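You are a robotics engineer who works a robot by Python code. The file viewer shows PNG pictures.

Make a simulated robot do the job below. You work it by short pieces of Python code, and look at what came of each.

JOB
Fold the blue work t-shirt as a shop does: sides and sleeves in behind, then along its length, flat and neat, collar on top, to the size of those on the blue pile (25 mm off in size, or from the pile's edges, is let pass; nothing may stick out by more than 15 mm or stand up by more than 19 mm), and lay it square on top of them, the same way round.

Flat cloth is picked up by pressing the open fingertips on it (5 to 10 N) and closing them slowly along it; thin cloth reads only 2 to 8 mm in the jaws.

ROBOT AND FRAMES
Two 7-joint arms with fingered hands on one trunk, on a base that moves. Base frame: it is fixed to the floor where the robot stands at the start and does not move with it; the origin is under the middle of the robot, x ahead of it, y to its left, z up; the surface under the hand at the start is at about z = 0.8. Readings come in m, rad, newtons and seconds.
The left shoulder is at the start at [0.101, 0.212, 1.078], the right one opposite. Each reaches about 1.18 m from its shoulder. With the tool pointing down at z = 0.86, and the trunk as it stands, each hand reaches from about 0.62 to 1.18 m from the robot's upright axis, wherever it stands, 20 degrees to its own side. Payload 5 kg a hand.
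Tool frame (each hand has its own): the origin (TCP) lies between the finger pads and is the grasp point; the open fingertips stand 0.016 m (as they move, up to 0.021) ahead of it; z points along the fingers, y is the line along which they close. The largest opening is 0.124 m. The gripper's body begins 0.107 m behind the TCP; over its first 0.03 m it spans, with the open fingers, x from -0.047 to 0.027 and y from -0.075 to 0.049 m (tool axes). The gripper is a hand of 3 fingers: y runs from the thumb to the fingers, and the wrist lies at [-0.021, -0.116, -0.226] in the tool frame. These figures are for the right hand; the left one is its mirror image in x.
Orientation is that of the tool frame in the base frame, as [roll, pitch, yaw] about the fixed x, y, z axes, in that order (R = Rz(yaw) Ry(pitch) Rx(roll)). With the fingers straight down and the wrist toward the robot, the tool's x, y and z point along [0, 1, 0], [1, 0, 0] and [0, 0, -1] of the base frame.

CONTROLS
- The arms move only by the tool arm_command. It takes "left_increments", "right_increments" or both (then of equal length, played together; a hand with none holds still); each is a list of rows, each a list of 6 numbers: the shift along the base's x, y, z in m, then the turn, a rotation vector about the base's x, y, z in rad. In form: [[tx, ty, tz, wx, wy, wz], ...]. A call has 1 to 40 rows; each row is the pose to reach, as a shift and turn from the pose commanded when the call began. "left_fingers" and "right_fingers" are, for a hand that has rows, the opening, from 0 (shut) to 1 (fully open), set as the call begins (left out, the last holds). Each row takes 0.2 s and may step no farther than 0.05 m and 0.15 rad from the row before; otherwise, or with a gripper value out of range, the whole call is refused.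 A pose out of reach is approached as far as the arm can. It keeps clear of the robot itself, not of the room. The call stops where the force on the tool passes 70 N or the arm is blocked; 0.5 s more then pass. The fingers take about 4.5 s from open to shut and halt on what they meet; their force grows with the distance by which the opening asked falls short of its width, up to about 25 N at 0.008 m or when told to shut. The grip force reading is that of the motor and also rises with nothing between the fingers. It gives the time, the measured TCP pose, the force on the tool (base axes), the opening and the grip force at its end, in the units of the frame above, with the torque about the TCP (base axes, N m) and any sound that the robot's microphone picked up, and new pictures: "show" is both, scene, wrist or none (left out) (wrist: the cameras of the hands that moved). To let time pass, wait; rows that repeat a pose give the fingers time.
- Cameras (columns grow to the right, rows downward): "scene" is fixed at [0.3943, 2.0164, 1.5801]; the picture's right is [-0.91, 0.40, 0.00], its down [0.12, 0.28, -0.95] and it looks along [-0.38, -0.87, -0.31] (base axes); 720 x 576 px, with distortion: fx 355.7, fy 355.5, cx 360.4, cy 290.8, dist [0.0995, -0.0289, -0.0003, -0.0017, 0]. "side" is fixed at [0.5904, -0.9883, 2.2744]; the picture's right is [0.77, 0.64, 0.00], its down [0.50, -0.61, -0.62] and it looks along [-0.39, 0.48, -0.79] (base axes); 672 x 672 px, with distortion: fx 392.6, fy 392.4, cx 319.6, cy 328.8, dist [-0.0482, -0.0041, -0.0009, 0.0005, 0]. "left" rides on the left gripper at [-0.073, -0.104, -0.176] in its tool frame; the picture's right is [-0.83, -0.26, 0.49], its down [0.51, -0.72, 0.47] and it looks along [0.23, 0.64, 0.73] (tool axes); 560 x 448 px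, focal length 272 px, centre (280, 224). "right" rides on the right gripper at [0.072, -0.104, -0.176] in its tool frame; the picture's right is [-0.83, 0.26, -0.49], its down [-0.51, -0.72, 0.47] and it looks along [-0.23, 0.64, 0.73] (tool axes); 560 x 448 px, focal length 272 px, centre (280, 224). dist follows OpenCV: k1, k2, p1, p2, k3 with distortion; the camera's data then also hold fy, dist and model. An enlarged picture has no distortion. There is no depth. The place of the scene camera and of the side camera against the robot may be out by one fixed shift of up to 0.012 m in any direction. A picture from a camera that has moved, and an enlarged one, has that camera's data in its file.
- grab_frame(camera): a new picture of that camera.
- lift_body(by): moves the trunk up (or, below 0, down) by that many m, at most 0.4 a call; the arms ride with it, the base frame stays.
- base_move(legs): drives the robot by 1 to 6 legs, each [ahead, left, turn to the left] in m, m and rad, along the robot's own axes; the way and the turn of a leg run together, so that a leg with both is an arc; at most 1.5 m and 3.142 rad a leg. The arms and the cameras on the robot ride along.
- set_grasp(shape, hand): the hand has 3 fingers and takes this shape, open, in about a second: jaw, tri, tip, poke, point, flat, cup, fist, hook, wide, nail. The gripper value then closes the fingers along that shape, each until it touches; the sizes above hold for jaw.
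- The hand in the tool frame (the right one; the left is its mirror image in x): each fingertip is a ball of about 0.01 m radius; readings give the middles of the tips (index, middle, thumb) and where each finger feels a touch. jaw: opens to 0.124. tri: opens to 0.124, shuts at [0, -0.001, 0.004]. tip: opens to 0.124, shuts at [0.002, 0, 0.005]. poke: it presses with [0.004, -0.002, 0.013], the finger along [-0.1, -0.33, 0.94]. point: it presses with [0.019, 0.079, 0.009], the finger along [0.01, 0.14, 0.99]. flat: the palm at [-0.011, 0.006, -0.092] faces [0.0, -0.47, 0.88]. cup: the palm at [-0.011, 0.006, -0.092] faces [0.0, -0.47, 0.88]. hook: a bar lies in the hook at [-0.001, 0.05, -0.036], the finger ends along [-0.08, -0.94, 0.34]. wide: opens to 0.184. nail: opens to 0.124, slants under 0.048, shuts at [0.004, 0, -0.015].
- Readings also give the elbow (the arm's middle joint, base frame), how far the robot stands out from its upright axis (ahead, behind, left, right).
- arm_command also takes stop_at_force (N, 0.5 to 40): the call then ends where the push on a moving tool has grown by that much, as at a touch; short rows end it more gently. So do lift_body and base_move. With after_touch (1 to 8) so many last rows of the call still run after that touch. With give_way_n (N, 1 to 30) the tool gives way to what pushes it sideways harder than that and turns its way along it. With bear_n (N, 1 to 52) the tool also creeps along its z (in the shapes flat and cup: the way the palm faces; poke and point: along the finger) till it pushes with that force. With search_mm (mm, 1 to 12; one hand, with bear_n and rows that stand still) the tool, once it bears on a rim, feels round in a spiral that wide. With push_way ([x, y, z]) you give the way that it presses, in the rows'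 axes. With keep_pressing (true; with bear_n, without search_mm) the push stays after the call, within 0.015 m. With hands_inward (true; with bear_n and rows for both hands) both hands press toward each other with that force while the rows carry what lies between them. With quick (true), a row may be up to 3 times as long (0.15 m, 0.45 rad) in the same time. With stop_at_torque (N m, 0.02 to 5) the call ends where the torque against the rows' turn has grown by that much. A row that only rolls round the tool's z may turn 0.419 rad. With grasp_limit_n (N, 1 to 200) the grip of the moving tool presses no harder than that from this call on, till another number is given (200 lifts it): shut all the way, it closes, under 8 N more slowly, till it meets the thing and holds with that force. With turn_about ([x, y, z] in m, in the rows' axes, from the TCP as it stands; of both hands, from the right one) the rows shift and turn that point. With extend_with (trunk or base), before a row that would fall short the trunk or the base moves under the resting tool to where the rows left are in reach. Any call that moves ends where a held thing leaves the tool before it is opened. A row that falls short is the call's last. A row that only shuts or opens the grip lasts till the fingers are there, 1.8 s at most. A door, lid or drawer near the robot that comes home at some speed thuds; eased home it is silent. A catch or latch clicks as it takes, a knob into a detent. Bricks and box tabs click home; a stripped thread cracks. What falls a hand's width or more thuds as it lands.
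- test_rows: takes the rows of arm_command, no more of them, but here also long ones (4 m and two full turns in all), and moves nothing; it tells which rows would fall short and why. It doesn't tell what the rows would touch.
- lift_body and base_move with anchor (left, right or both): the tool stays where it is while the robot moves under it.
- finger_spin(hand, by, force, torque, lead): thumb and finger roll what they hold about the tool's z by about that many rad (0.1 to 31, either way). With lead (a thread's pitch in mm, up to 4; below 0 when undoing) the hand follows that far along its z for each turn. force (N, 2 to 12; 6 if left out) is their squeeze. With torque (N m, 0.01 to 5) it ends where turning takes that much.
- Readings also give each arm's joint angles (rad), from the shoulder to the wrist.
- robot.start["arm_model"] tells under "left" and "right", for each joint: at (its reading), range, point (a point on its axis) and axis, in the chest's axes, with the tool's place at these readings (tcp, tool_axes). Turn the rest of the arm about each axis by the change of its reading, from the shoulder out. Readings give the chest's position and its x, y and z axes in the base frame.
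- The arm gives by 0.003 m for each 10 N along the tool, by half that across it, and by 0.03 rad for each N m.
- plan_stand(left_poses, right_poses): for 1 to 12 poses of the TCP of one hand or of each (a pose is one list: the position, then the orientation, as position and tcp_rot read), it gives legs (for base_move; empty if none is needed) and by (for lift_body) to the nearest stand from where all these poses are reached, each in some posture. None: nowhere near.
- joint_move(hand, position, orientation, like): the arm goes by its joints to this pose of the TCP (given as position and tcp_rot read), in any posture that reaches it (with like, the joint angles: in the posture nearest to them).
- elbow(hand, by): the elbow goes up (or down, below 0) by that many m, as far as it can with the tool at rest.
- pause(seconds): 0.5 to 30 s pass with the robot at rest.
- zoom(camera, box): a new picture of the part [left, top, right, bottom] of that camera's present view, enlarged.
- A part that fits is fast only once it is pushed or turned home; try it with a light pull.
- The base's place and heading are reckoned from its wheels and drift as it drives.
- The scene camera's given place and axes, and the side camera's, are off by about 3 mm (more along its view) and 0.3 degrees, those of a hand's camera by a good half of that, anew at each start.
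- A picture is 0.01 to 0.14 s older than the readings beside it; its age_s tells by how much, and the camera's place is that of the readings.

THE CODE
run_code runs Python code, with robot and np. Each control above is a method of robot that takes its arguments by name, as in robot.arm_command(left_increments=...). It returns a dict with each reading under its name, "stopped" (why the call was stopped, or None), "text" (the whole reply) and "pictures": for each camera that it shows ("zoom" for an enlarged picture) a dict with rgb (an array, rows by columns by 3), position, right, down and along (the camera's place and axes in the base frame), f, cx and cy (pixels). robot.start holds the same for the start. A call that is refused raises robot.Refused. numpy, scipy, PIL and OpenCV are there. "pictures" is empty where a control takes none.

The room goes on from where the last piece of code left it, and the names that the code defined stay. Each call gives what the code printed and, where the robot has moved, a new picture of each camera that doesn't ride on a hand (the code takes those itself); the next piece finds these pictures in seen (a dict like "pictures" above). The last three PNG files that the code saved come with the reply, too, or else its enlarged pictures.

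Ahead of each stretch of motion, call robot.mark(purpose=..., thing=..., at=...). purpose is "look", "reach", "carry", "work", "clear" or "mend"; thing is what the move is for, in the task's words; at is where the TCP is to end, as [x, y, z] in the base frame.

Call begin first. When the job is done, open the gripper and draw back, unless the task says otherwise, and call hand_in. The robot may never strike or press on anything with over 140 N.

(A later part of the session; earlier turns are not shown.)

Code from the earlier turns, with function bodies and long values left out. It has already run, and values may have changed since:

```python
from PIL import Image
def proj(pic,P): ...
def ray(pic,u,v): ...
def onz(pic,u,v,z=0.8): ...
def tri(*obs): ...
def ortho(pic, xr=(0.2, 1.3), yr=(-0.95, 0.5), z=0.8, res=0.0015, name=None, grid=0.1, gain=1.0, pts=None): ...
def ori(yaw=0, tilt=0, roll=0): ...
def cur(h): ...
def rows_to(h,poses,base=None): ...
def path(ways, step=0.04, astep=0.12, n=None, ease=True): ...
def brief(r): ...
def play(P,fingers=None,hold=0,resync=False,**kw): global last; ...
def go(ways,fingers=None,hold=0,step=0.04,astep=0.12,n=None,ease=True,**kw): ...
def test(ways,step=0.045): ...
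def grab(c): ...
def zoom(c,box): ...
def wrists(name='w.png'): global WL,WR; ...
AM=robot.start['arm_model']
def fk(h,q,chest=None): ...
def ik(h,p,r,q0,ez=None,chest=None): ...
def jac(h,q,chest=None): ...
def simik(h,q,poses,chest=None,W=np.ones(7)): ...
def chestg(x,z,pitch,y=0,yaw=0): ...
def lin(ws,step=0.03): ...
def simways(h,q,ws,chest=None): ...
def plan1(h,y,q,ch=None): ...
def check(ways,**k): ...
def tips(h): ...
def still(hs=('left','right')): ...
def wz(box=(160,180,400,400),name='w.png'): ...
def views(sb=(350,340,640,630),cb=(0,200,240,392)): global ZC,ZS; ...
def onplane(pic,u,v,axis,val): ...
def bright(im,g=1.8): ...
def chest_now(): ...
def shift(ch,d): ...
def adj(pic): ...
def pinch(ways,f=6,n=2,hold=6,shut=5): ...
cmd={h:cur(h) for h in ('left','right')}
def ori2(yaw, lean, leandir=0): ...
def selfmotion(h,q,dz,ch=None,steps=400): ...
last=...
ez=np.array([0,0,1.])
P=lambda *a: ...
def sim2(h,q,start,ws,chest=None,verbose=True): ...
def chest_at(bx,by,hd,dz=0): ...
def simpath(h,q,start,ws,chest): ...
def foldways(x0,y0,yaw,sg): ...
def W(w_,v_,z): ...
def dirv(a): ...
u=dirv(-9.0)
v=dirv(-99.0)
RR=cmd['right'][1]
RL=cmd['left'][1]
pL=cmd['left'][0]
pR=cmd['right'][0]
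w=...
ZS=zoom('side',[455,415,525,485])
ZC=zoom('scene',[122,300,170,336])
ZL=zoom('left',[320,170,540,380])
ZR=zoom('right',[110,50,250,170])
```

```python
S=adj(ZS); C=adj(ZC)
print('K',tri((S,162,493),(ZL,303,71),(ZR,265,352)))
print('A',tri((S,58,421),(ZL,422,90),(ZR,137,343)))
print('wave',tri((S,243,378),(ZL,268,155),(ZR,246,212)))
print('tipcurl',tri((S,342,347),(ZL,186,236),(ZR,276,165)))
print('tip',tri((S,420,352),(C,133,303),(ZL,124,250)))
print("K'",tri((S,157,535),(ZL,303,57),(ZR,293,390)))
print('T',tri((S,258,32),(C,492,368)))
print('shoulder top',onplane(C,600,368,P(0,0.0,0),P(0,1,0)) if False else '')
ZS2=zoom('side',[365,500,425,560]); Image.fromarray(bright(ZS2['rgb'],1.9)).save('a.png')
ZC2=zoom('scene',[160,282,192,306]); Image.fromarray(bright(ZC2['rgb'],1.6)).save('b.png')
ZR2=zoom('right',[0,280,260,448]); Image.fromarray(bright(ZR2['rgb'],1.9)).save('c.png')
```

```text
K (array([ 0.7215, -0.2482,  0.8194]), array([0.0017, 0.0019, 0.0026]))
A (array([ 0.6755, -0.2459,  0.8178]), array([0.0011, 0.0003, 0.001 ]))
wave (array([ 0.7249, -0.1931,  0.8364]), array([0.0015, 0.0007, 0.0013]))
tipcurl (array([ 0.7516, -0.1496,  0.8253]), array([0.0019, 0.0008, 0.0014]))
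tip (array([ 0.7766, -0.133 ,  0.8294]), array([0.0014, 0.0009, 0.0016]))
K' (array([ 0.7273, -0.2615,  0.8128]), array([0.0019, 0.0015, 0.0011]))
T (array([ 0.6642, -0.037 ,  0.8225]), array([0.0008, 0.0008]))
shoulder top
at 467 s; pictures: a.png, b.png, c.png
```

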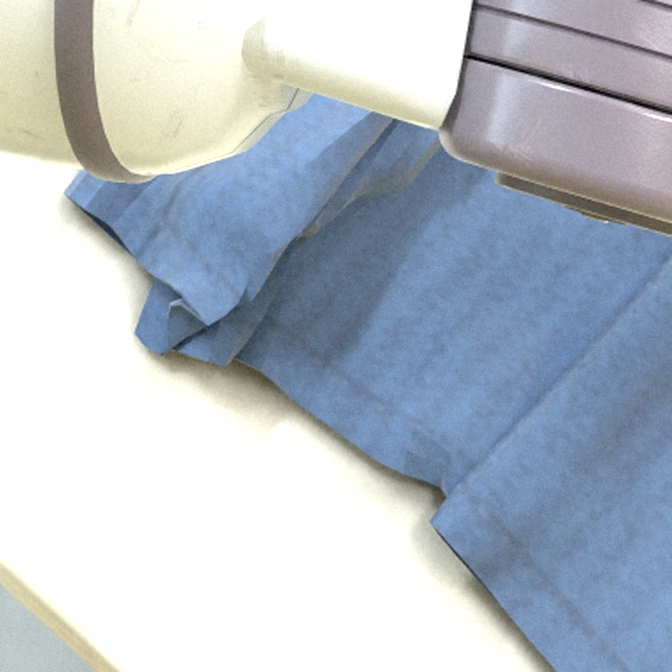

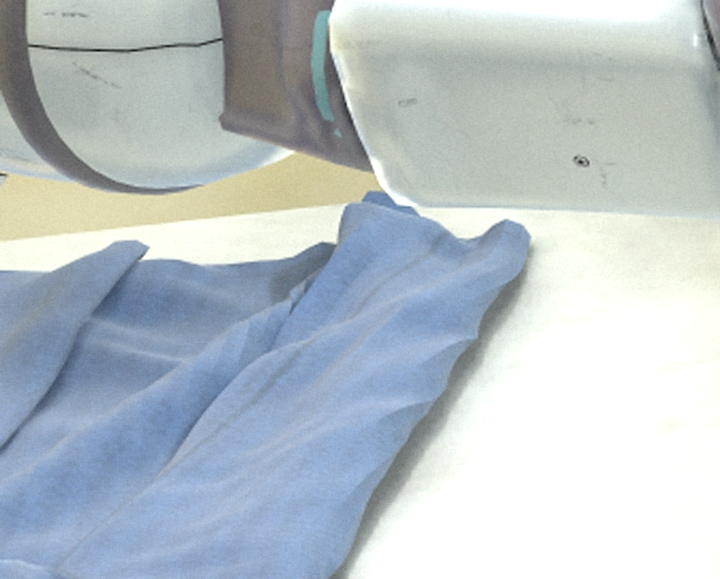

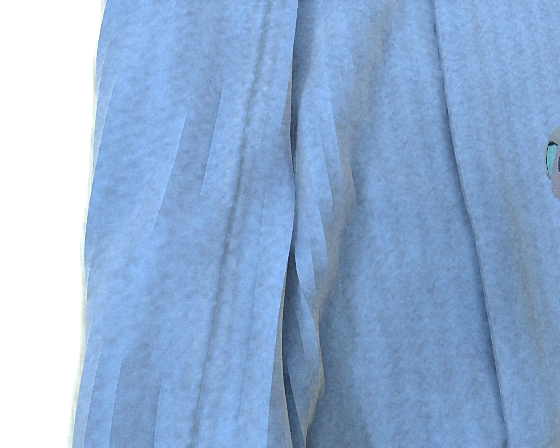

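```python
robot.mark(purpose='work',thing='blue work t-shirt (near cuff)',at=[0.718,-0.262,0.818])
RS=ori(-45,0); RB=ori(75,0)
w={'left':[((0.775,-0.125,0.875),RS),((0.763,-0.135,0.828),RS)],'right':[((0.712,-0.25,0.885),RB),((0.713,-0.226,0.838),RB)]}
check(w,step=0.035); r=go(w,step=0.035,fingers={'left':0.12,'right':0.12})
r=play(still(['left']),hold=5,bear_n=9,keep_pressing=True,resync=True)
r=go({'right':[((0.713,-0.226,0.825),RB)]},n=3)
cmd['right']=cur('right'); p=cmd['right'][0]
r=play(still(['right']),hold=3,bear_n=2,resync=True); p=cmd['right'][0]
r=go({'right':[(p+P(0.004,-0.034,0),RB)]},n=8,bear_n=2,resync=True)
ZC=zoom('scene',[115,290,180,340]); Image.fromarray(bright(ZC['rgb'],1.5)).save('a.png')
robot.mark(purpose='reach',thing='blue work t-shirt (near hem corner)',at=[0.56,-0.56,0.88])
cmd['left']=cur('left')
w={'left':[((0.763,-0.135,0.865),RS),((0.72,-0.17,0.96),ori(-60,0))],'right':[(cmd['right'][0]+ez*0.045,RB),((0.62,-0.47,0.93),ori(75,0))]}
check(w,step=0.035); r=go(w,step=0.035); print(r['right_elbow'])
ZC=zoom('scene',[115,280,190,340]); Image.fromarray(bright(ZC['rgb'],1.5)).save('b.png')
wrists()
```

```text
left elbow end [0.36 0.25 1.04] minz 1.04 y 0.25 0.25 q [ 1.63  0.45 -1.18  1.3   1.15 -0.98 -0.02] err 0.0
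right elbow end [ 0.31 -0.54  0.98] minz 0.98 y -0.69 -0.54 q [ 1.44  0.44 -0.78  1.3   1.32 -1.35 -0.78] err 0.0
t 469.5 stopped None
left [0.7622, -0.1346, 0.8253] [-3.136, 0.007, 0.784] F [0.1, 0.4, 0.2] gap 0.014 grip 0.0
right [0.713, -0.2257, 0.8348] [-3.138, -0.004, 2.881] F [-0.2, -0.3, 0.3] gap 0.0148 grip 0.1
t 471.4 stopped None
left [0.7628, -0.1351, 0.8186] [3.141, 0.007, 0.784] F [1.5, 0.7, 9.8] gap 0.0155 grip 0.2
right [0.7125, -0.226, 0.8353] [-3.14, -0.002, 2.881] F [-0.1, -0.4, 0.2] gap 0.0148 grip 0.0
t 473.2 stopped None
left [0.7624, -0.1351, 0.819] [3.14, 0.007, 0.784] F [0.9, 0.7, 8.6] gap 0.014 grip 0.0
right [0.7135, -0.2259, 0.8223] [-3.14, -0.002, 2.881] F [-0.6, -0.3, 0.8] gap 0.0148 grip 0.0
t 474.8 stopped None
left [0.7627, -0.1359, 0.8179] [3.14, 0.007, 0.782] F [-0.2, -0.9, 9.4] gap 0.0112 grip 1.0
right [0.713, -0.2265, 0.8209] [-3.14, -0.002, 2.881] F [-0.1, -0.1, 1.2] gap 0.0151 grip 0.1
t 477.5 stopped None
left [0.7627, -0.1359, 0.818] [-3.141, 0.007, 0.782] F [-0.1, -1.1, 9.6] gap 0.0108 grip 1.0
right [0.7173, -0.26, 0.8187] [-3.14, -0.002, 2.881] F [-0.2, 0.5, 1.1] gap 0.0148 grip 0.1
left elbow end [0.37 0.25 1.1 ] minz 1.04 y 0.24 0.25 q [ 1.75  0.45 -1.13  1.41  1.35 -1.17 -0.2 ] err 0.0
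right elbow end [ 0.2  -0.7   1.02] minz 0.98 y -0.7 -0.55 q [ 1.33  0.85 -0.57  1.54  1.58 -1.52 -0.88] err 0.0
t 478.8 stopped stopped in row 4 (left hand): the held thing left the tool; the commanded pose is now the measured one
left [0.7614, -0.1349, 0.8798] [-3.136, -0.005, 0.752] F [-0.3, 0.2, -0.1] gap 0.0151 grip 0.1
right [0.7157, -0.2656, 0.8783] [3.135, -0.002, 2.882] F [-0.2, -0.3, 0.2] gap 0.0148 grip 0.0
[0.3141, -0.56, 0.995]
at 479 s; pictures: scene, side, a.png, b.png, w.png
```

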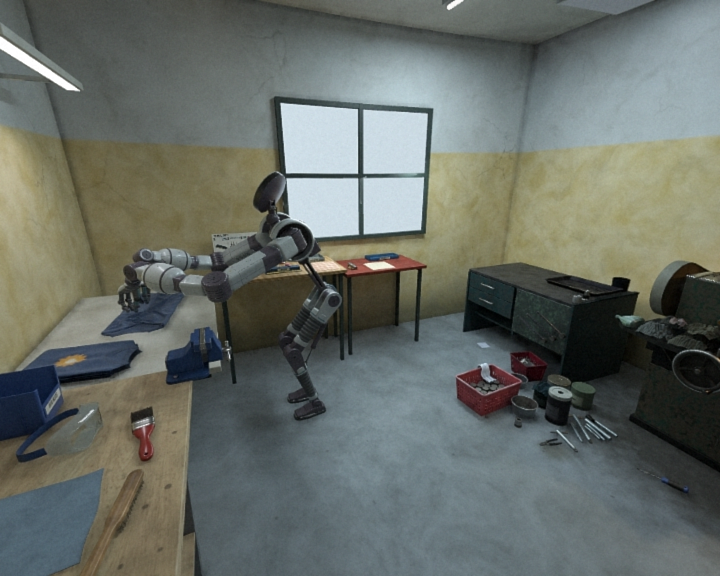

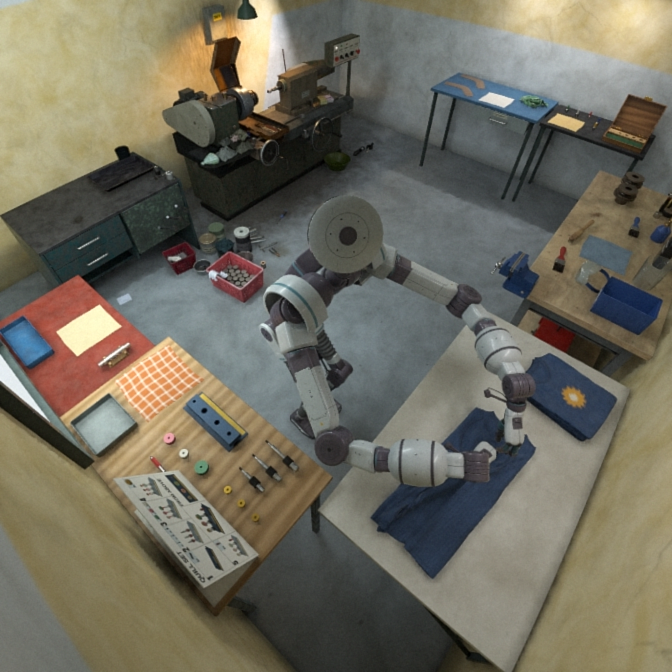

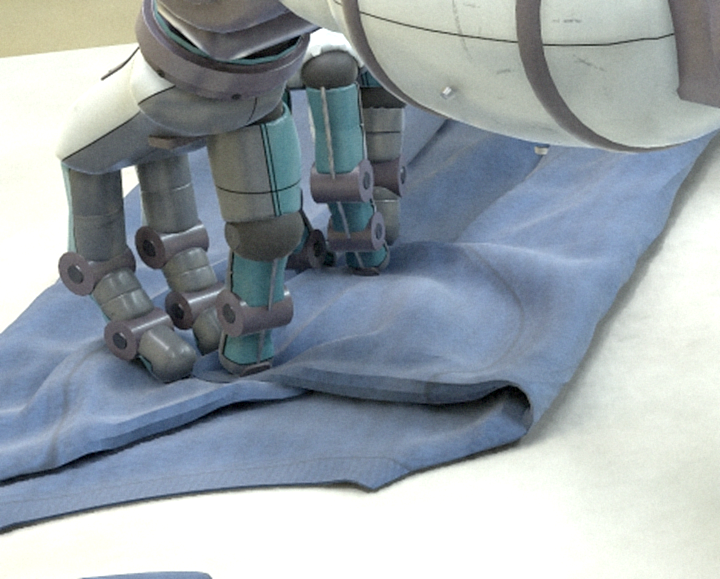

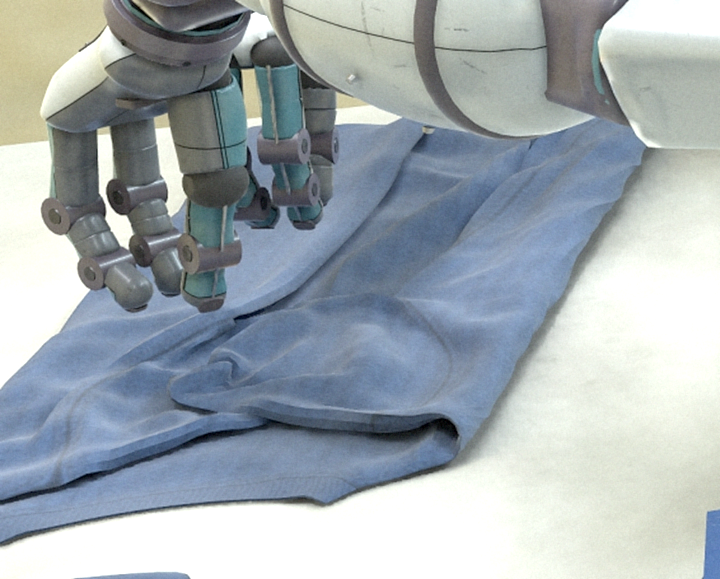

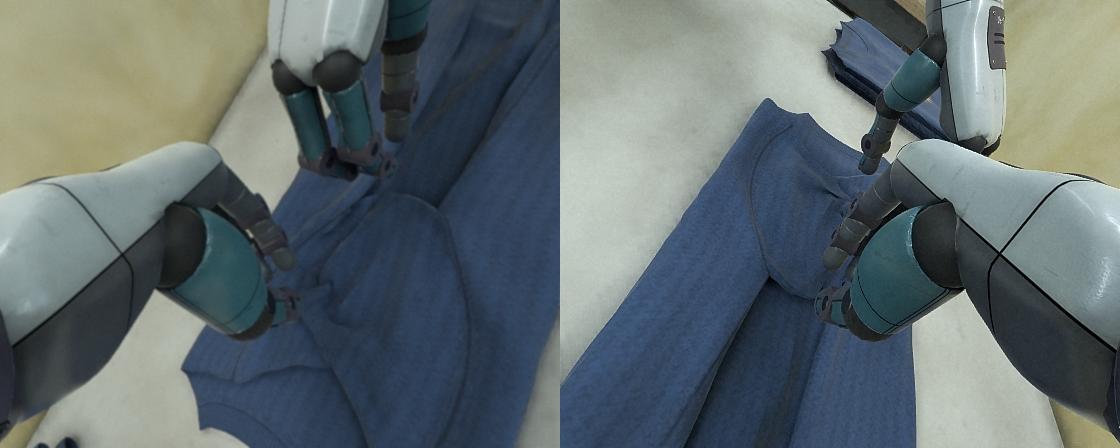

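```python
qL=np.array(last['left_joint angles']); qR=np.array(last['right_joint angles'])
B0=np.array(last['robot x, y, heading'],float); CH0=chest_now(); print(B0)
pn=P(0.565,-0.625,0); pf=P(0.75,-0.645,0)
def fw(p0,yaw,sg):
    return [(tuple(p0+[0,0,0.89]),ori(yaw,0)),(tuple(p0+[0,0,0.817]),ori(yaw,0)),(tuple(p0-0.12*v+[0,0,0.98]),ori(yaw,sg*5)),(tuple(p0-0.30*v+[0,0,1.09]),ori(yaw,sg*15)),(tuple(p0-0.61*v+[0,0,0.85]),ori(yaw,sg*30)),(tuple(p0-0.65*v+[0,0,0.92]),ori(yaw,sg*20))]
fn=P(0.60,-0.30,0); ff=P(0.80,-0.332,0)
def tw(p0,yaw,y0):
    return [(tuple(p0+[0,0.1,0.95]),ori((yaw+y0)/2,0)),(tuple(p0+[0,0,0.89]),ori(yaw,0)),(tuple(p0+[0,0,0.82]),ori(yaw,0)),(tuple(p0-0.1*v+[0,0,1.03]),ori(yaw,0)),(tuple(p0-0.28*v+[0,0,1.2]),ori(yaw,0))]
def rep(o,h):
    E=o[1]; m=(E[:,1]<-0.52)&(E[:,0]<0.44)
    return f"{h} err {o[0]:.3f} marg {o[2].min():.2f}@{o[2].argmin()} elz {E[:,2].min():.2f}"+(f" over {E[m,2].min():.2f} miny {E[:,1].min():.2f}" if h=='R' and m.any() else '')
for bx,by,hd in [(0.0,-0.16,0),(0.02,-0.2,0),(0.04,-0.2,5),(0.05,-0.22,10),(0.08,-0.22,10),(0.08,-0.22,20)]:
    ch=chest_at(bx,by,hd)
    a=simpath('left',qL,fk('left',qL,ch)[:2],fw(pn,-90,1),ch); b=simpath('right',qR,fk('right',qR,ch)[:2],fw(pf,72,-1),ch)
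    print((bx,by,hd),'fold:',rep(a,'L'),'|',rep(b,'R'))
    for beta in (20,40):
        a2=simpath('left',a[3],fk('left',a[3],ch)[:2],tw(fn,81-beta,-90),ch); b2=simpath('right',b[3],fk('right',b[3],ch)[:2],tw(ff,81+beta*0.5,72),ch)
        print('     pick',beta,rep(a2,'L'),'|',rep(b2,'R'))
```

```text
[-0.1325 -0.1412 -0.008 ]
(0.0, -0.16, 0) fold: L err 0.000 marg 0.20@1 elz 0.96 | R err 0.000 marg 0.20@5 elz 0.99 over 0.99 miny -0.76
     pick 20 L err 0.044 marg 0.00@5 elz 0.97 | R err 0.000 marg 0.32@5 elz 0.98 over 0.98 miny -0.62
     pick 40 L err 0.043 marg 0.00@5 elz 0.97 | R err 0.000 marg 0.25@5 elz 0.99 over 0.99 miny -0.60
(0.02, -0.2, 0) fold: L err 0.000 marg 0.29@1 elz 0.98 | R err 0.000 marg 0.20@5 elz 0.99 over 0.99 miny -0.80
     pick 20 L err 0.044 marg 0.00@5 elz 0.97 | R err 0.000 marg 0.35@5 elz 0.97 over 0.97 miny -0.65
     pick 40 L err 0.044 marg 0.00@5 elz 0.97 | R err 0.000 marg 0.28@5 elz 0.98
(0.04, -0.2, 5) fold: L err 0.000 marg 0.20@1 elz 0.96 | R err 0.000 marg 0.19@5 elz 0.99 over 1.00 miny -0.83
     pick 20 L err 0.044 marg 0.00@5 elz 0.97 | R err 0.000 marg 0.33@5 elz 0.97
     pick 40 L err 0.044 marg 0.00@5 elz 0.96 | R err 0.000 marg 0.27@5 elz 0.97
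(0.05, -0.22, 10) fold: L err 0.000 marg 0.15@1 elz 0.95 | R err 0.000 marg 0.19@5 elz 0.99 over 1.01 miny -0.86
     pick 20 L err 0.044 marg 0.00@5 elz 0.96 | R err 0.000 marg 0.32@5 elz 0.97
     pick 40 L err 0.044 marg 0.00@5 elz 0.96 | R err 0.000 marg 0.27@5 elz 0.97
(0.08, -0.22, 10) fold: L err 0.000 marg 0.15@1 elz 0.95 | R err 0.000 marg 0.19@5 elz 0.99 over 1.02 miny -0.88
     pick 20 L err 0.044 marg 0.00@5 elz 0.96 | R err 0.000 marg 0.32@5 elz 0.97
     pick 40 L err 0.045 marg 0.00@5 elz 0.95 | R err 0.000 marg 0.27@5 elz 0.97
(0.08, -0.22, 20) fold: L err 0.016 marg 0.00@1 elz 0.92 | R err 0.102 marg 0.00@1 elz 0.98 over 1.13 miny -0.83
     pick 20 L err 0.045 marg 0.00@5 elz 0.95 | R err 0.000 marg 0.11@1 elz 1.23
     pick 40 L err 0.046 marg 0.00@5 elz 0.95 | R err 0.000 marg 0.09@1 elz 1.23
at 479 s; pictures: none, as the robot has not moved
```

```python
ch=chest_at(0.02,-0.2,0)
a=simpath('left',qL,fk('left',qL,ch)[:2],fw(pn,-90,1),ch); b=simpath('right',qR,fk('right',qR,ch)[:2],fw(pf,72,-1),ch)
def carry(c,z,ang,tl,beta,half=0.10):
    # c: centre xy; ang: heading of the edge normal
    n=dirv(ang+90)
    return {'left':(tuple(P(c[0],c[1],z)+n*half),ori2(ang-beta,tl,ang)),'right':(tuple(P(c[0],c[1],z)-n*half),ori2(ang+beta,tl,ang))}
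beta=20
seq=[carry((0.70,-0.316),0.89,81,0,beta),carry((0.70,-0.316),0.82,81,0,beta),carry((0.72,-0.2),1.03,81,20,beta),carry((0.745,-0.04),1.2,81,40,beta),carry((0.72,0.0),1.24,40,40,beta),carry((0.70,0.02),1.24,-7.5,40,beta)]
qs={}
for h,q in (('left',a[3]),('right',b[3])):
    qs[h]=sim2(h,q,fk(h,q,ch)[:2],[s[h] for s in seq],ch)
for bx,by,hd in [(0.08,0.22,0),(0.10,0.25,-5)]:
    ch2=chest_at(bx,by,hd); print(bx,by,hd)
    seq2=[carry((0.72,0.315),1.19,-7.5,35,beta),carry((0.88,0.295),1.02,-7.5,20,beta),carry((1.045,0.272),0.87,-7.5,0,beta)]
    for h in qs: sim2(h,qs[h],fk(h,qs[h],ch2)[:2],[s[h] for s in seq2],ch2)
```

```text
l [ 0.6  -0.3   0.89] q [ 1.88  0.15 -1.61  1.9   1.13 -2.01  2.73] el [0.57 0.05 1.13] minz 0.89 wr [ 0.53 -0.39  1.12] err 0.115
   l [ 0.6  -0.3   0.82] q [ 1.92  0.13 -1.8   1.85  1.14 -1.99  2.79] el [0.57 0.04 1.14] minz 1.14 wr [ 0.53 -0.39  1.05] err 0.011
   l [ 0.62 -0.18  1.03] q [ 2.5   0.15 -2.02  1.98  1.57 -2.01  2.69] el [0.54 0.05 1.41] minz 1.16 wr [ 0.54 -0.35  1.21] err 0.005
   l [ 0.65 -0.02  1.2 ] q [ 2.95  0.24 -2.31  2.09  1.53 -2.01  2.34] el [0.42 0.1  1.57] minz 1.43 wr [ 0.55 -0.24  1.31] err 0.003
   l [0.66 0.08 1.24] q [ 2.97  0.95 -2.2   2.47  0.74 -1.7   1.65] el [0.3  0.38 1.44] minz 1.44 wr [ 0.45 -0.02  1.34] err 0.016
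   l [0.71 0.12 1.24] q [ 2.97  1.47 -2.2   2.24  1.01 -0.58  0.59] el [0.16 0.48 1.27] minz 1.27 wr [0.5  0.21 1.35] err 0.004
   r [ 0.8  -0.33  0.89] q [ 1.47  0.54 -0.76  1.39  1.56 -1.61 -1.11] el [ 0.46 -0.64  1.  ] minz 1.0 wr [ 0.84 -0.44  1.12] err 0.0
   r [ 0.8  -0.33  0.82] q [ 1.4   0.53 -0.79  1.34  1.52 -1.55 -1.19] el [ 0.45 -0.63  0.98] minz 0.98 wr [ 0.84 -0.44  1.05] err 0.0
   r [ 0.82 -0.22  1.03] q [ 1.53  0.41 -0.63  1.39  1.71 -1.51 -1.05] el [ 0.5  -0.58  1.02] minz 0.98 wr [ 0.85 -0.4   1.21] err 0.0
   r [ 0.84 -0.06  1.2 ] q [ 1.67  0.16 -0.54  1.26  1.76 -1.33 -1.02] el [ 0.55 -0.47  1.06] minz 1.02 wr [ 0.87 -0.28  1.31] err 0.0
   r [ 0.78 -0.08  1.24] q [ 1.6   0.34 -0.66  1.92  0.92 -1.1   0.03] el [ 0.52 -0.55  1.04] minz 1.04 wr [ 0.65 -0.27  1.35] err 0.0
   r [ 0.69 -0.08  1.24] q [ 1.7   0.12 -0.93  2.19  0.02 -1.96  0.69] el [ 0.55 -0.44  1.07] minz 1.03 wr [ 0.46 -0.11  1.35] err 0.0
0.08 0.22 0
   l [0.73 0.41 1.19] q [ 2.86  1.26 -2.16  2.42  0.7  -0.77  1.09] el [0.3  0.88 1.33] minz 1.28 wr [0.53 0.5  1.32] err 0.0
   l [0.89 0.39 1.02] q [ 2.55  0.89 -2.24  1.95  0.73 -0.53  1.14] el [0.45 0.79 1.35] minz 1.34 wr [0.73 0.48 1.2 ] err 0.0
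   l [1.06 0.37 0.87] q [ 2.25  0.44 -2.28  1.12  2.   -0.46  0.05] el [0.6  0.61 1.28] minz 1.28 wr [0.97 0.44 1.1 ] err 0.0
   r [0.71 0.22 1.19] q [ 1.54  0.34 -0.78  2.43  0.17 -2.    0.67] el [ 0.57 -0.13  1.01] minz 1.01 wr [0.49 0.18 1.32] err 0.0
   r [0.87 0.2  1.02] q [ 1.35  0.41 -0.74  2.02  0.28 -1.57  0.62] el [ 0.51 -0.16  0.95] minz 0.95 wr [0.69 0.16 1.2 ] err 0.0
   r [1.03 0.17 0.87] q [ 1.46  0.26 -0.73  1.26  0.53 -1.3   0.37] el [ 0.56 -0.09  0.98] minz 0.95 wr [0.92 0.13 1.1 ] err 0.0
0.1 0.25 -5
   l [0.73 0.41 1.19] q [ 2.91  1.34 -2.17  2.51  0.71 -0.9   1.09] el [0.34 0.9  1.31] minz 1.27 wr [0.53 0.5  1.32] err 0.004
   l [0.89 0.39 1.02] q [ 2.59  1.   -2.26  2.06  0.68 -0.63  1.19] el [0.48 0.82 1.34] minz 1.32 wr [0.73 0.48 1.2 ] err 0.0
   l [1.06 0.37 0.87] q [ 2.34  0.53 -2.38  1.28  1.85 -0.39  0.29] el [0.63 0.64 1.31] minz 1.31 wr [0.97 0.44 1.1 ] err 0.0
   r [0.71 0.22 1.19] q [ 1.54  0.31 -0.78  2.46  0.21 -1.98  0.65] el [ 0.56 -0.12  1.01] minz 1.01 wr [0.49 0.18 1.32] err 0.0
   r [0.87 0.2  1.02] q [ 1.35  0.38 -0.77  2.04  0.3  -1.56  0.59] el [ 0.5  -0.15  0.94] minz 0.94 wr [0.69 0.16 1.2 ] err 0.0
   r [1.03 0.17 0.87] q [ 1.46  0.22 -0.76  1.28  0.55 -1.3   0.35] el [ 0.55 -0.08  0.97] minz 0.94 wr [0.92 0.13 1.1 ] err 0.0
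at 479 s; pictures: none, as the robot has not moved
```

```python
def carry2(c,z,ang,tl,bl,br,half=0.11):
    n=dirv(ang+90)
    return {'left':(tuple(P(c[0],c[1],z)+n*half),ori2(ang-bl,tl,ang)),'right':(tuple(P(c[0],c[1],z)-n*half),ori2(ang+br,tl,ang))}
for (bx,by,hd) in [(0.02,-0.2,0),(0.0,-0.22,5)]:
  ch=chest_at(bx,by,hd); print(bx,by,hd)
  a=simpath('left',qL,fk('left',qL,ch)[:2],fw(pn,-90,1),ch); b=simpath('right',qR,fk('right',qR,ch)[:2],fw(pf,72,-1),ch)
  for bl,br in ((45,20),):
    seq=[carry2((0.70,-0.31),0.89,81,0,bl,br),carry2((0.70,-0.31),0.82,81,0,bl,br),carry2((0.72,-0.2),1.03,81,20,bl,br),carry2((0.745,-0.04),1.2,81,35,bl,br),carry2((0.76,0.0),1.24,40,35,bl,br),carry2((0.76,0.02),1.24,-7.5,35,bl,br)]
    qs={}
    qs['left']=sim2('left',a[3],fk('left',a[3],ch)[:2],[((0.64,-0.14,0.95),ori(-30,5))]+[s['left'] for s in seq],ch)
    qs['right']=sim2('right',b[3],fk('right',b[3],ch)[:2],[s['right'] for s in seq],ch)
ch2=chest_at(0.06,0.22,0)
seq2=[carry2((0.72,0.315),1.19,-7.5,30,bl,br),carry2((0.88,0.295),1.02,-7.5,15,bl,br),carry2((1.045,0.272),0.87,-7.5,0,bl,br)]
for h in qs: sim2(h,qs[h],fk(h,qs[h],ch2)[:2],[s[h] for s in seq2],ch2)
```

```text
0.02 -0.2 0
   l [ 0.64 -0.14  0.95] q [ 1.39  0.81 -0.94  2.29  0.79 -1.38  0.72] el [0.38 0.34 1.02] minz 1.02 wr [ 0.53 -0.05  1.16] err 0.0
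   l [ 0.59 -0.29  0.89] q [ 1.69  0.24 -1.46  2.07  0.72 -2.01  2.19] el [0.54 0.09 1.05] minz 0.95 wr [ 0.48 -0.34  1.12] err 0.054
   l [ 0.59 -0.29  0.82] q [ 1.76  0.25 -1.68  2.01  0.76 -2.01  2.32] el [0.55 0.09 1.07] minz 1.07 wr [ 0.49 -0.34  1.05] err 0.022
   l [ 0.61 -0.18  1.03] q [ 2.41  0.28 -1.89  2.14  1.29 -2.01  2.29] el [0.54 0.11 1.37] minz 1.1 wr [ 0.49 -0.31  1.22] err 0.011
   l [ 0.64 -0.02  1.2 ] q [ 2.83  0.5  -2.06  2.21  1.3  -2.01  1.89] el [0.42 0.21 1.51] minz 1.39 wr [ 0.51 -0.19  1.35] err 0.002
   l [0.69 0.08 1.24] q [ 2.97  1.1  -2.14  2.35  0.87 -1.32  1.07] el [0.26 0.42 1.4 ] minz 1.4 wr [0.49 0.04 1.38] err 0.003
   l [0.77 0.13 1.24] q [ 2.89  1.29 -2.17  1.93  1.89 -0.54 -0.52] el [0.22 0.46 1.33] minz 1.33 wr [0.6  0.25 1.39] err 0.0
   r [ 0.81 -0.33  0.89] q [ 1.48  0.52 -0.77  1.36  1.55 -1.61 -1.12] el [ 0.47 -0.63  1.01] minz 1.01 wr [ 0.85 -0.44  1.12] err 0.0
   r [ 0.81 -0.33  0.82] q [ 1.42  0.51 -0.79  1.31  1.52 -1.55 -1.2 ] el [ 0.46 -0.62  0.98] minz 0.98 wr [ 0.85 -0.44  1.05] err 0.0
   r [ 0.83 -0.22  1.03] q [ 1.55  0.4  -0.63  1.35  1.71 -1.52 -1.07] el [ 0.5  -0.58  1.02] minz 0.98 wr [ 0.86 -0.4   1.21] err 0.0
   r [ 0.85 -0.06  1.2 ] q [ 1.73  0.15 -0.58  1.2   1.74 -1.38 -1.  ] el [ 0.56 -0.46  1.09] minz 1.03 wr [ 0.88 -0.28  1.33] err 0.0
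   r [ 0.83 -0.08  1.24] q [ 1.68  0.33 -0.69  1.76  1.03 -1.11 -0.04] el [ 0.53 -0.55  1.07] minz 1.07 wr [ 0.71 -0.27  1.37] err 0.0
   r [ 0.75 -0.09  1.24] q [ 1.76  0.18 -0.91  2.05  0.18 -1.85  0.74] el [ 0.56 -0.47  1.09] minz 1.07 wr [ 0.53 -0.12  1.37] err 0.0
0.0 -0.22 5
   l [ 0.64 -0.14  0.95] q [ 1.44  0.73 -0.98  2.2   0.83 -1.35  0.63] el [0.35 0.32 1.01] minz 1.01 wr [ 0.53 -0.05  1.16] err 0.0
   l [ 0.59 -0.29  0.89] q [ 1.58  0.18 -1.36  2.02  0.55 -2.01  1.97] el [0.48 0.08 1.  ] minz 0.95 wr [ 0.48 -0.34  1.12] err 0.054
   l [ 0.59 -0.29  0.82] q [ 1.67  0.21 -1.58  1.96  0.64 -2.01  2.14] el [0.49 0.1  1.03] minz 1.03 wr [ 0.49 -0.34  1.05] err 0.031
   l [ 0.61 -0.18  1.03] q [ 2.36  0.24 -1.84  2.08  1.2  -2.01  2.18] el [0.5  0.12 1.35] minz 1.06 wr [ 0.49 -0.31  1.22] err 0.016
   l [ 0.64 -0.02  1.2 ] q [ 2.74  0.47 -1.99  2.14  1.2  -2.01  1.79] el [0.39 0.22 1.48] minz 1.37 wr [ 0.51 -0.19  1.35] err 0.002
   l [0.69 0.08 1.24] q [ 2.85  1.02 -2.05  2.26  0.85 -1.25  1.05] el [0.23 0.4  1.41] minz 1.41 wr [0.49 0.04 1.39] err 0.0
   l [0.77 0.13 1.24] q [ 2.72  1.16 -2.03  1.81  2.03 -0.51 -0.66] el [0.21 0.44 1.34] minz 1.34 wr [0.6  0.25 1.39] err 0.0
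   r [ 0.81 -0.33  0.89] q [ 1.46  0.58 -0.73  1.35  1.55 -1.6  -1.11] el [ 0.47 -0.64  1.01] minz 1.01 wr [ 0.85 -0.44  1.12] err 0.0
   r [ 0.81 -0.33  0.82] q [ 1.4   0.57 -0.75  1.3   1.52 -1.53 -1.19] el [ 0.46 -0.63  0.98] minz 0.98 wr [ 0.85 -0.44  1.05] err 0.0
   r [ 0.83 -0.22  1.03] q [ 1.53  0.46 -0.6   1.34  1.7  -1.51 -1.06] el [ 0.5  -0.58  1.02] minz 0.99 wr [ 0.86 -0.4   1.21] err 0.0
   r [ 0.85 -0.06  1.2 ] q [ 1.73  0.21 -0.55  1.18  1.73 -1.37 -1.  ] el [ 0.56 -0.47  1.09] minz 1.03 wr [ 0.88 -0.28  1.33] err 0.0
   r [ 0.83 -0.08  1.24] q [ 1.67  0.39 -0.67  1.74  1.01 -1.11 -0.04] el [ 0.53 -0.55  1.07] minz 1.07 wr [ 0.71 -0.27  1.37] err 0.0
   r [ 0.75 -0.09  1.24] q [ 1.75  0.23 -0.89  2.03  0.16 -1.85  0.74] el [ 0.56 -0.47  1.09] minz 1.07 wr [ 0.53 -0.12  1.37] err 0.0
   l [0.73 0.42 1.19] q [ 2.93  1.22 -2.23  2.22  1.41 -0.54  0.13] el [0.28 0.87 1.35] minz 1.35 wr [0.58 0.54 1.35] err 0.0
   l [0.89 0.4  1.02] q [ 2.52  0.86 -2.2   1.73  1.83 -0.41 -0.25] el [0.45 0.77 1.35] minz 1.35 wr [0.79 0.52 1.22] err 0.0
   l [1.06 0.38 0.87] q [ 2.04  0.42 -1.89  0.77  2.26 -0.82 -0.82] el [0.59 0.59 1.2 ] minz 1.2 wr [1.01 0.49 1.1 ] err 0.0
   r [0.71 0.21 1.19] q [ 1.6   0.39 -0.77  2.37  0.33 -1.97  0.74] el [ 0.55 -0.15  1.04] minz 1.04 wr [0.5  0.17 1.33] err 0.0
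   r [0.87 0.19 1.02] q [ 1.43  0.44 -0.77  1.93  0.41 -1.56  0.64] el [ 0.51 -0.17  0.97] minz 0.97 wr [0.7  0.15 1.21] err 0.0
   r [1.03 0.16 0.87] q [ 1.51  0.27 -0.78  1.19  0.59 -1.25  0.37] el [ 0.55 -0.1   0.99] minz 0.97 wr [0.92 0.12 1.1 ] err 0.0
at 479 s; pictures: none, as the robot has not moved
```

```python
def best(h,p,R,ch,q0,ezs):
    out=[]; rg=np.array(AM[h]['range'])
    for e in ezs:
        q,ep,er,pts=ik(h,P(*p),R,np.array(q0),ez=e,chest=ch)
        if ep<0.002 and er<0.01: 
            m=np.minimum(q-rg[:,0],rg[:,1]-q); out.append((round(m.min(),2),int(m.argmin()),pts[3].round(2),q.round(2)))
    return max(out,key=lambda x:x[0]) if out else None
for bx,by,hd in [(-0.12,-0.22,0),(-0.08,-0.22,15),(-0.04,-0.22,15),(-0.04,-0.25,30),(0.02,-0.25,30),(-0.12,-0.22,20)]:
    for dz in (0,):
        ch=chest_at(bx,by,hd,dz); print((bx,by,hd,dz))
        for yl in (36,56): print('   L',yl,best('left',(0.59,-0.29,0.82),ori(yl),ch,[1.8,0.2,-1.6,1.7,0.8,-1.7,2.0],(1.05,1.15,1.25,1.35)))
        for yr in (81,101): print('   R',yr,best('right',(0.81,-0.33,0.82),ori(yr),ch,[1.5,0.5,-0.8,1.1,1.5,-1.5,-1.2],(1.03,1.12)))
```

```text
(-0.12, -0.22, 0, 0)
   L 36 (np.float64(0.5), 2, array([0.43, 0.05, 1.25]), array([ 2.17,  0.19, -2.06,  1.75,  1.06, -1.5 ,  2.31]))
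   L 56 (np.float64(0.4), 5, array([0.44, 0.01, 1.25]), array([ 2.17,  0.11, -2.07,  1.63,  1.26, -1.61,  2.55]))
   R 81 (np.float64(0.78), 3, array([ 0.4 , -0.59,  1.12]), array([ 1.84,  0.41, -1.5 ,  0.82,  2.03, -1.11, -1.19]))
   R 101 (np.float64(0.43), 3, array([ 0.42, -0.51,  1.12]), array([ 1.85,  0.23, -1.43,  0.46,  2.04, -1.42, -1.63]))
(-0.08, -0.22, 15, 0)
   L 36 (np.float64(0.32), 5, array([0.41, 0.08, 1.15]), array([ 1.94, -0.02, -1.82,  1.68,  0.86, -1.69,  2.13]))
   L 56 (np.float64(0.22), 1, array([0.42, 0.01, 1.25]), array([ 2.17, -0.18, -2.05,  1.56,  1.27, -1.59,  2.51]))
   R 81 (np.float64(0.92), 4, array([ 0.44, -0.67,  1.12]), array([ 1.73,  0.91, -1.4 ,  1.27,  1.94, -1.  , -1.  ]))
   R 101 (np.float64(0.77), 5, array([ 0.46, -0.63,  1.12]), array([ 1.77,  0.82, -1.42,  1.1 ,  2.06, -1.24, -1.39]))
(-0.04, -0.22, 15, 0)
   L 36 (np.float64(0.31), 1, array([0.46, 0.05, 1.25]), array([ 2.17, -0.1 , -2.03,  1.78,  1.07, -1.52,  2.36]))
   L 56 (np.float64(0.23), 1, array([0.46, 0.02, 1.25]), array([ 2.17, -0.17, -2.03,  1.67,  1.27, -1.63,  2.6 ]))
   R 81 (np.float64(0.97), 4, array([ 0.46, -0.7 ,  1.12]), array([ 1.7 ,  0.98, -1.39,  1.42,  1.89, -0.96, -0.91]))
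   R 101 (np.float64(0.82), 5, array([ 0.48, -0.67,  1.12]), array([ 1.74,  0.9 , -1.41,  1.27,  2.03, -1.19, -1.31]))
(-0.04, -0.25, 30, 0)
   L 36 (np.float64(0.18), 5, array([0.36, 0.08, 1.05]), array([ 1.7 , -0.18, -1.66,  1.69,  0.6 , -1.83,  1.89]))
   L 56 (np.float64(0.1), 1, array([0.39, 0.04, 1.15]), array([ 1.93, -0.3 , -1.84,  1.57,  0.98, -1.81,  2.35]))
   R 81 (np.float64(0.95), 3, array([ 0.47, -0.72,  1.12]), array([ 1.29,  1.29, -0.96,  1.57,  1.84, -0.94, -0.85]))
   R 101 (np.float64(0.86), 4, array([ 0.5 , -0.69,  1.12]), array([ 1.44,  1.22, -1.1 ,  1.43,  2.  , -1.15, -1.25]))
(0.02, -0.25, 30, 0)
   L 36 (np.float64(0.2), 1, array([0.44, 0.09, 1.15]), array([ 1.94, -0.2 , -1.87,  1.84,  0.85, -1.73,  2.2 ]))
   L 56 (np.float64(0.12), 1, array([0.45, 0.05, 1.15]), array([ 1.94, -0.28, -1.86,  1.73,  1.01, -1.86,  2.48]))
   R 81 (np.float64(0.76), 3, array([ 0.48, -0.73,  1.03]), array([ 0.7 ,  1.15, -0.22,  1.75,  1.57, -1.13, -0.72]))
   R 101 (np.float64(0.88), 3, array([ 0.52, -0.73,  1.12]), array([ 1.24,  1.3 , -0.92,  1.63,  1.95, -1.09, -1.15]))
(-0.12, -0.22, 20, 0)
   L 36 (np.float64(0.26), 1, array([0.35, 0.07, 1.15]), array([ 1.94, -0.14, -1.81,  1.52,  0.86, -1.62,  2.02]))
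   L 56 (np.float64(0.18), 1, array([0.35, 0.03, 1.15]), array([ 1.93, -0.22, -1.81,  1.39,  0.99, -1.77,  2.28]))
   R 81 (np.float64(0.89), 4, array([ 0.42, -0.64,  1.12]), array([ 1.71,  0.96, -1.35,  1.16,  1.98, -1.04, -1.07]))
   R 101 (np.float64(0.72), 5, array([ 0.45, -0.6 ,  1.12]), array([ 1.75,  0.86, -1.38,  0.97,  2.08, -1.29, -1.45]))
at 479 s; pictures: none, as the robot has not moved
```

```python
for bx,by in [(-0.05,-0.21),(-0.03,-0.21),(-0.01,-0.21)]:
    ch=chest_at(bx,by,0); print(bx,by)
    a=simpath('left',qL,fk('left',qL,ch)[:2],fw(pn,-90,1),ch); b=simpath('right',qR,fk('right',qR,ch)[:2],fw(pf,72,-1),ch)
    print('  fold:',rep(a,'L'),'|',rep(b,'R'))
    for yl in (46,61): print('   L',yl,best('left',(0.595,-0.295,0.82),ori(yl),ch,[1.8,0.2,-1.6,1.7,0.8,-1.7,2.0],(1.15,1.25,1.35)))
ch=chest_at(-0.03,-0.21,0)
a=simpath('left',qL,fk('left',qL,ch)[:2],fw(pn,-90,1),ch); b=simpath('right',qR,fk('right',qR,ch)[:2],fw(pf,72,-1),ch)
q=sim2('left',a[3],fk('left',a[3],ch)[:2],[((0.64,-0.12,0.97),ori(-30,5))],ch)
q2,el=selfmotion('left',q,0.27,ch); print(q2.round(2),el.round(2))
bl,br=25,15
seq=[carry2((0.70,-0.312),0.89,81,0,bl,br,0.1),carry2((0.70,-0.312),0.82,81,0,bl,br,0.1),carry2((0.72,-0.2),1.03,81,20,bl,br,0.1),carry2((0.745,-0.04),1.2,81,35,bl,br,0.1),carry2((0.76,0.0),1.24,40,35,bl,br,0.1),carry2((0.76,0.02),1.24,-7.5,35,bl,br,0.1)]
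qs={'left':sim2('left',q2,fk('left',q2,ch)[:2],[s['left'] for s in seq],ch),'right':sim2('right',b[3],fk('right',b[3],ch)[:2],[s['right'] for s in seq],ch)}
```

```text
-0.05 -0.21
  fold: L err 0.000 marg 0.29@1 elz 0.97 | R err 0.021 marg 0.17@1 elz 1.00 over 1.00 miny -0.77
   L 46 (np.float64(0.38), 5, array([0.51, 0.03, 1.25]), array([ 2.17,  0.13, -2.05,  1.82,  1.17, -1.62,  2.56]))
   L 61 (np.float64(0.26), 6, array([0.51, 0.01, 1.25]), array([ 2.17,  0.08, -2.05,  1.74,  1.33, -1.68,  2.74]))
-0.03 -0.21
  fold: L err 0.000 marg 0.30@1 elz 0.97 | R err 0.000 marg 0.14@1 elz 1.00 over 1.00 miny -0.78
   L 46 (np.float64(0.37), 5, array([0.53, 0.03, 1.25]), array([ 2.17,  0.12, -2.05,  1.87,  1.17, -1.64,  2.61]))
   L 61 (np.float64(0.22), 6, array([0.53, 0.01, 1.25]), array([ 2.17,  0.08, -2.05,  1.78,  1.33, -1.69,  2.79]))
-0.01 -0.21
  fold: L err 0.000 marg 0.30@1 elz 0.97 | R err 0.000 marg 0.22@5 elz 0.99 over 0.99 miny -0.79
   L 46 (np.float64(0.35), 5, array([0.55, 0.03, 1.25]), array([ 2.17,  0.12, -2.05,  1.91,  1.18, -1.66,  2.65]))
   L 61 (np.float64(0.17), 6, array([0.55, 0.01, 1.25]), array([ 2.17,  0.08, -2.05,  1.82,  1.34, -1.7 ,  2.83]))
   l [ 0.64 -0.12  0.97] q [ 1.46  0.84 -0.93  2.18  0.9  -1.32  0.63] el [0.34 0.34 1.04] minz 1.03 wr [ 0.53 -0.03  1.18] err 0.0
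[ 2.43  0.88 -2.08  2.18  0.96 -0.78  1.08] [0.36 0.35 1.32]
   l [ 0.6  -0.3   0.89] q [ 2.1   0.17 -1.83  1.84  1.23 -1.89  2.64] el [0.52 0.05 1.23] minz 1.23 wr [ 0.52 -0.38  1.12] err 0.0
   l [ 0.6  -0.3   0.82] q [ 2.03  0.15 -1.9   1.79  1.15 -1.83  2.66] el [0.52 0.04 1.19] minz 1.19 wr [ 0.52 -0.38  1.05] err 0.0
   l [ 0.62 -0.18  1.03] q [ 2.45  0.21 -1.99  1.92  1.41 -2.01  2.49] el [0.49 0.07 1.38] minz 1.21 wr [ 0.53 -0.34  1.21] err 0.004
   l [ 0.65 -0.02  1.2 ] q [ 2.85  0.37 -2.22  2.01  1.37 -2.01  2.15] el [0.39 0.15 1.53] minz 1.41 wr [ 0.55 -0.22  1.33] err 0.003
   l [0.7  0.08 1.24] q [ 2.97  0.91 -2.26  2.23  0.79 -1.43  1.51] el [0.26 0.36 1.45] minz 1.45 wr [ 0.49 -0.    1.36] err 0.01
   l [0.77 0.12 1.24] q [ 2.97  1.19 -2.35  1.91  1.38 -0.38  0.28] el [0.19 0.43 1.36] minz 1.36 wr [0.58 0.21 1.36] err 0.01
   r [ 0.8  -0.33  0.89] q [ 1.53  0.46 -0.77  1.24  1.51 -1.58 -1.11] el [ 0.44 -0.61  1.01] minz 1.01 wr [ 0.83 -0.44  1.12] err 0.0
   r [ 0.8  -0.33  0.82] q [ 1.46  0.45 -0.79  1.18  1.48 -1.51 -1.19] el [ 0.43 -0.61  0.99] minz 0.99 wr [ 0.83 -0.44  1.05] err 0.0
   r [ 0.82 -0.22  1.03] q [ 1.59  0.34 -0.63  1.23  1.66 -1.49 -1.06] el [ 0.47 -0.56  1.03] minz 0.99 wr [ 0.84 -0.4   1.21] err 0.0
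   r [ 0.84 -0.06  1.2 ] q [ 1.77  0.1  -0.56  1.05  1.7  -1.35 -1.01] el [ 0.51 -0.45  1.11] minz 1.04 wr [ 0.86 -0.28  1.32] err 0.0
   r [ 0.82 -0.08  1.24] q [ 1.7   0.28 -0.71  1.64  0.96 -1.07 -0.  ] el [ 0.49 -0.53  1.08] minz 1.08 wr [ 0.69 -0.25  1.36] err 0.0
   r [ 0.75 -0.08  1.24] q [ 1.75  0.12 -0.91  1.9   0.1  -1.79  0.77] el [ 0.51 -0.45  1.09] minz 1.07 wr [ 0.53 -0.1   1.36] err 0.0
at 479 s; pictures: none, as the robot has not moved
```

```python
robot.mark(purpose='reach',thing='blue work t-shirt (hem)',at=[0.60,-0.47,0.94])
w={'left':[((0.68,-0.20,0.94),ori(-62,0)),((0.49,-0.41,0.94),ori(-88,0))],'right':[((0.70,-0.36,0.95),RB),((0.66,-0.54,0.94),ori(72,0))]}
check(w,step=0.035); r=go(w,step=0.035,fingers={'left':0.4,'right':0.3}); print(r['right_elbow'])
if not r['stopped']:
    r=robot.base_move(legs=[[0.113,-0.058,0.008]]); last=r; cmd={h:cur(h) for h in ('left','right')}; brief(r); print(r['robot x, y, heading'],r['right_elbow'])
views((350,350,630,630),(110,270,210,350))
ortho(adj(ZS),(0.4,0.95),(-0.75,0.1),z=0.803,res=0.001,name='a.png',grid=0.05,gain=1.8)
ZC=zoom('scene',[115,280,190,340]); Image.fromarray(bright(ZC['rgb'],1.5)).save('b.png')
wrists()
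```

```text
left elbow end [0.4  0.12 1.06] minz 1.06 y 0.12 0.25 q [ 1.7   0.19 -1.25  1.67  1.32 -1.2  -0.16] err 0.0
right elbow end [ 0.22 -0.7   1.04] minz 1.0 y -0.7 -0.57 q [ 1.41  0.84 -0.55  1.34  1.58 -1.56 -0.99] err 0.0
t 483.0 stopped None
left [0.4903, -0.4092, 0.9399] [-3.138, 0.0, 0.035] F [-0.3, 0.1, 0.1] gap 0.049 grip 0.1
right [0.6595, -0.5403, 0.9404] [3.138, 0.002, 2.826] F [0.0, -0.4, 0.2] gap 0.036 grip 0.0
[0.2211, -0.7011, 1.039]
t 484.9 stopped None
left [0.607, -0.4608, 0.9403] [-3.138, -0.002, 0.045] F [-0.6, 0.0, 0.0] gap 0.049 grip 0.0
right [0.7772, -0.5898, 0.9418] [3.138, 0.002, 2.836] F [-0.4, -0.4, 0.5] gap 0.036 grip 0.0
[-0.0151, -0.2035, 0.007] [0.341, -0.7561, 1.0392]
at 485 s; pictures: scene, side, a.png, b.png, w.png
```

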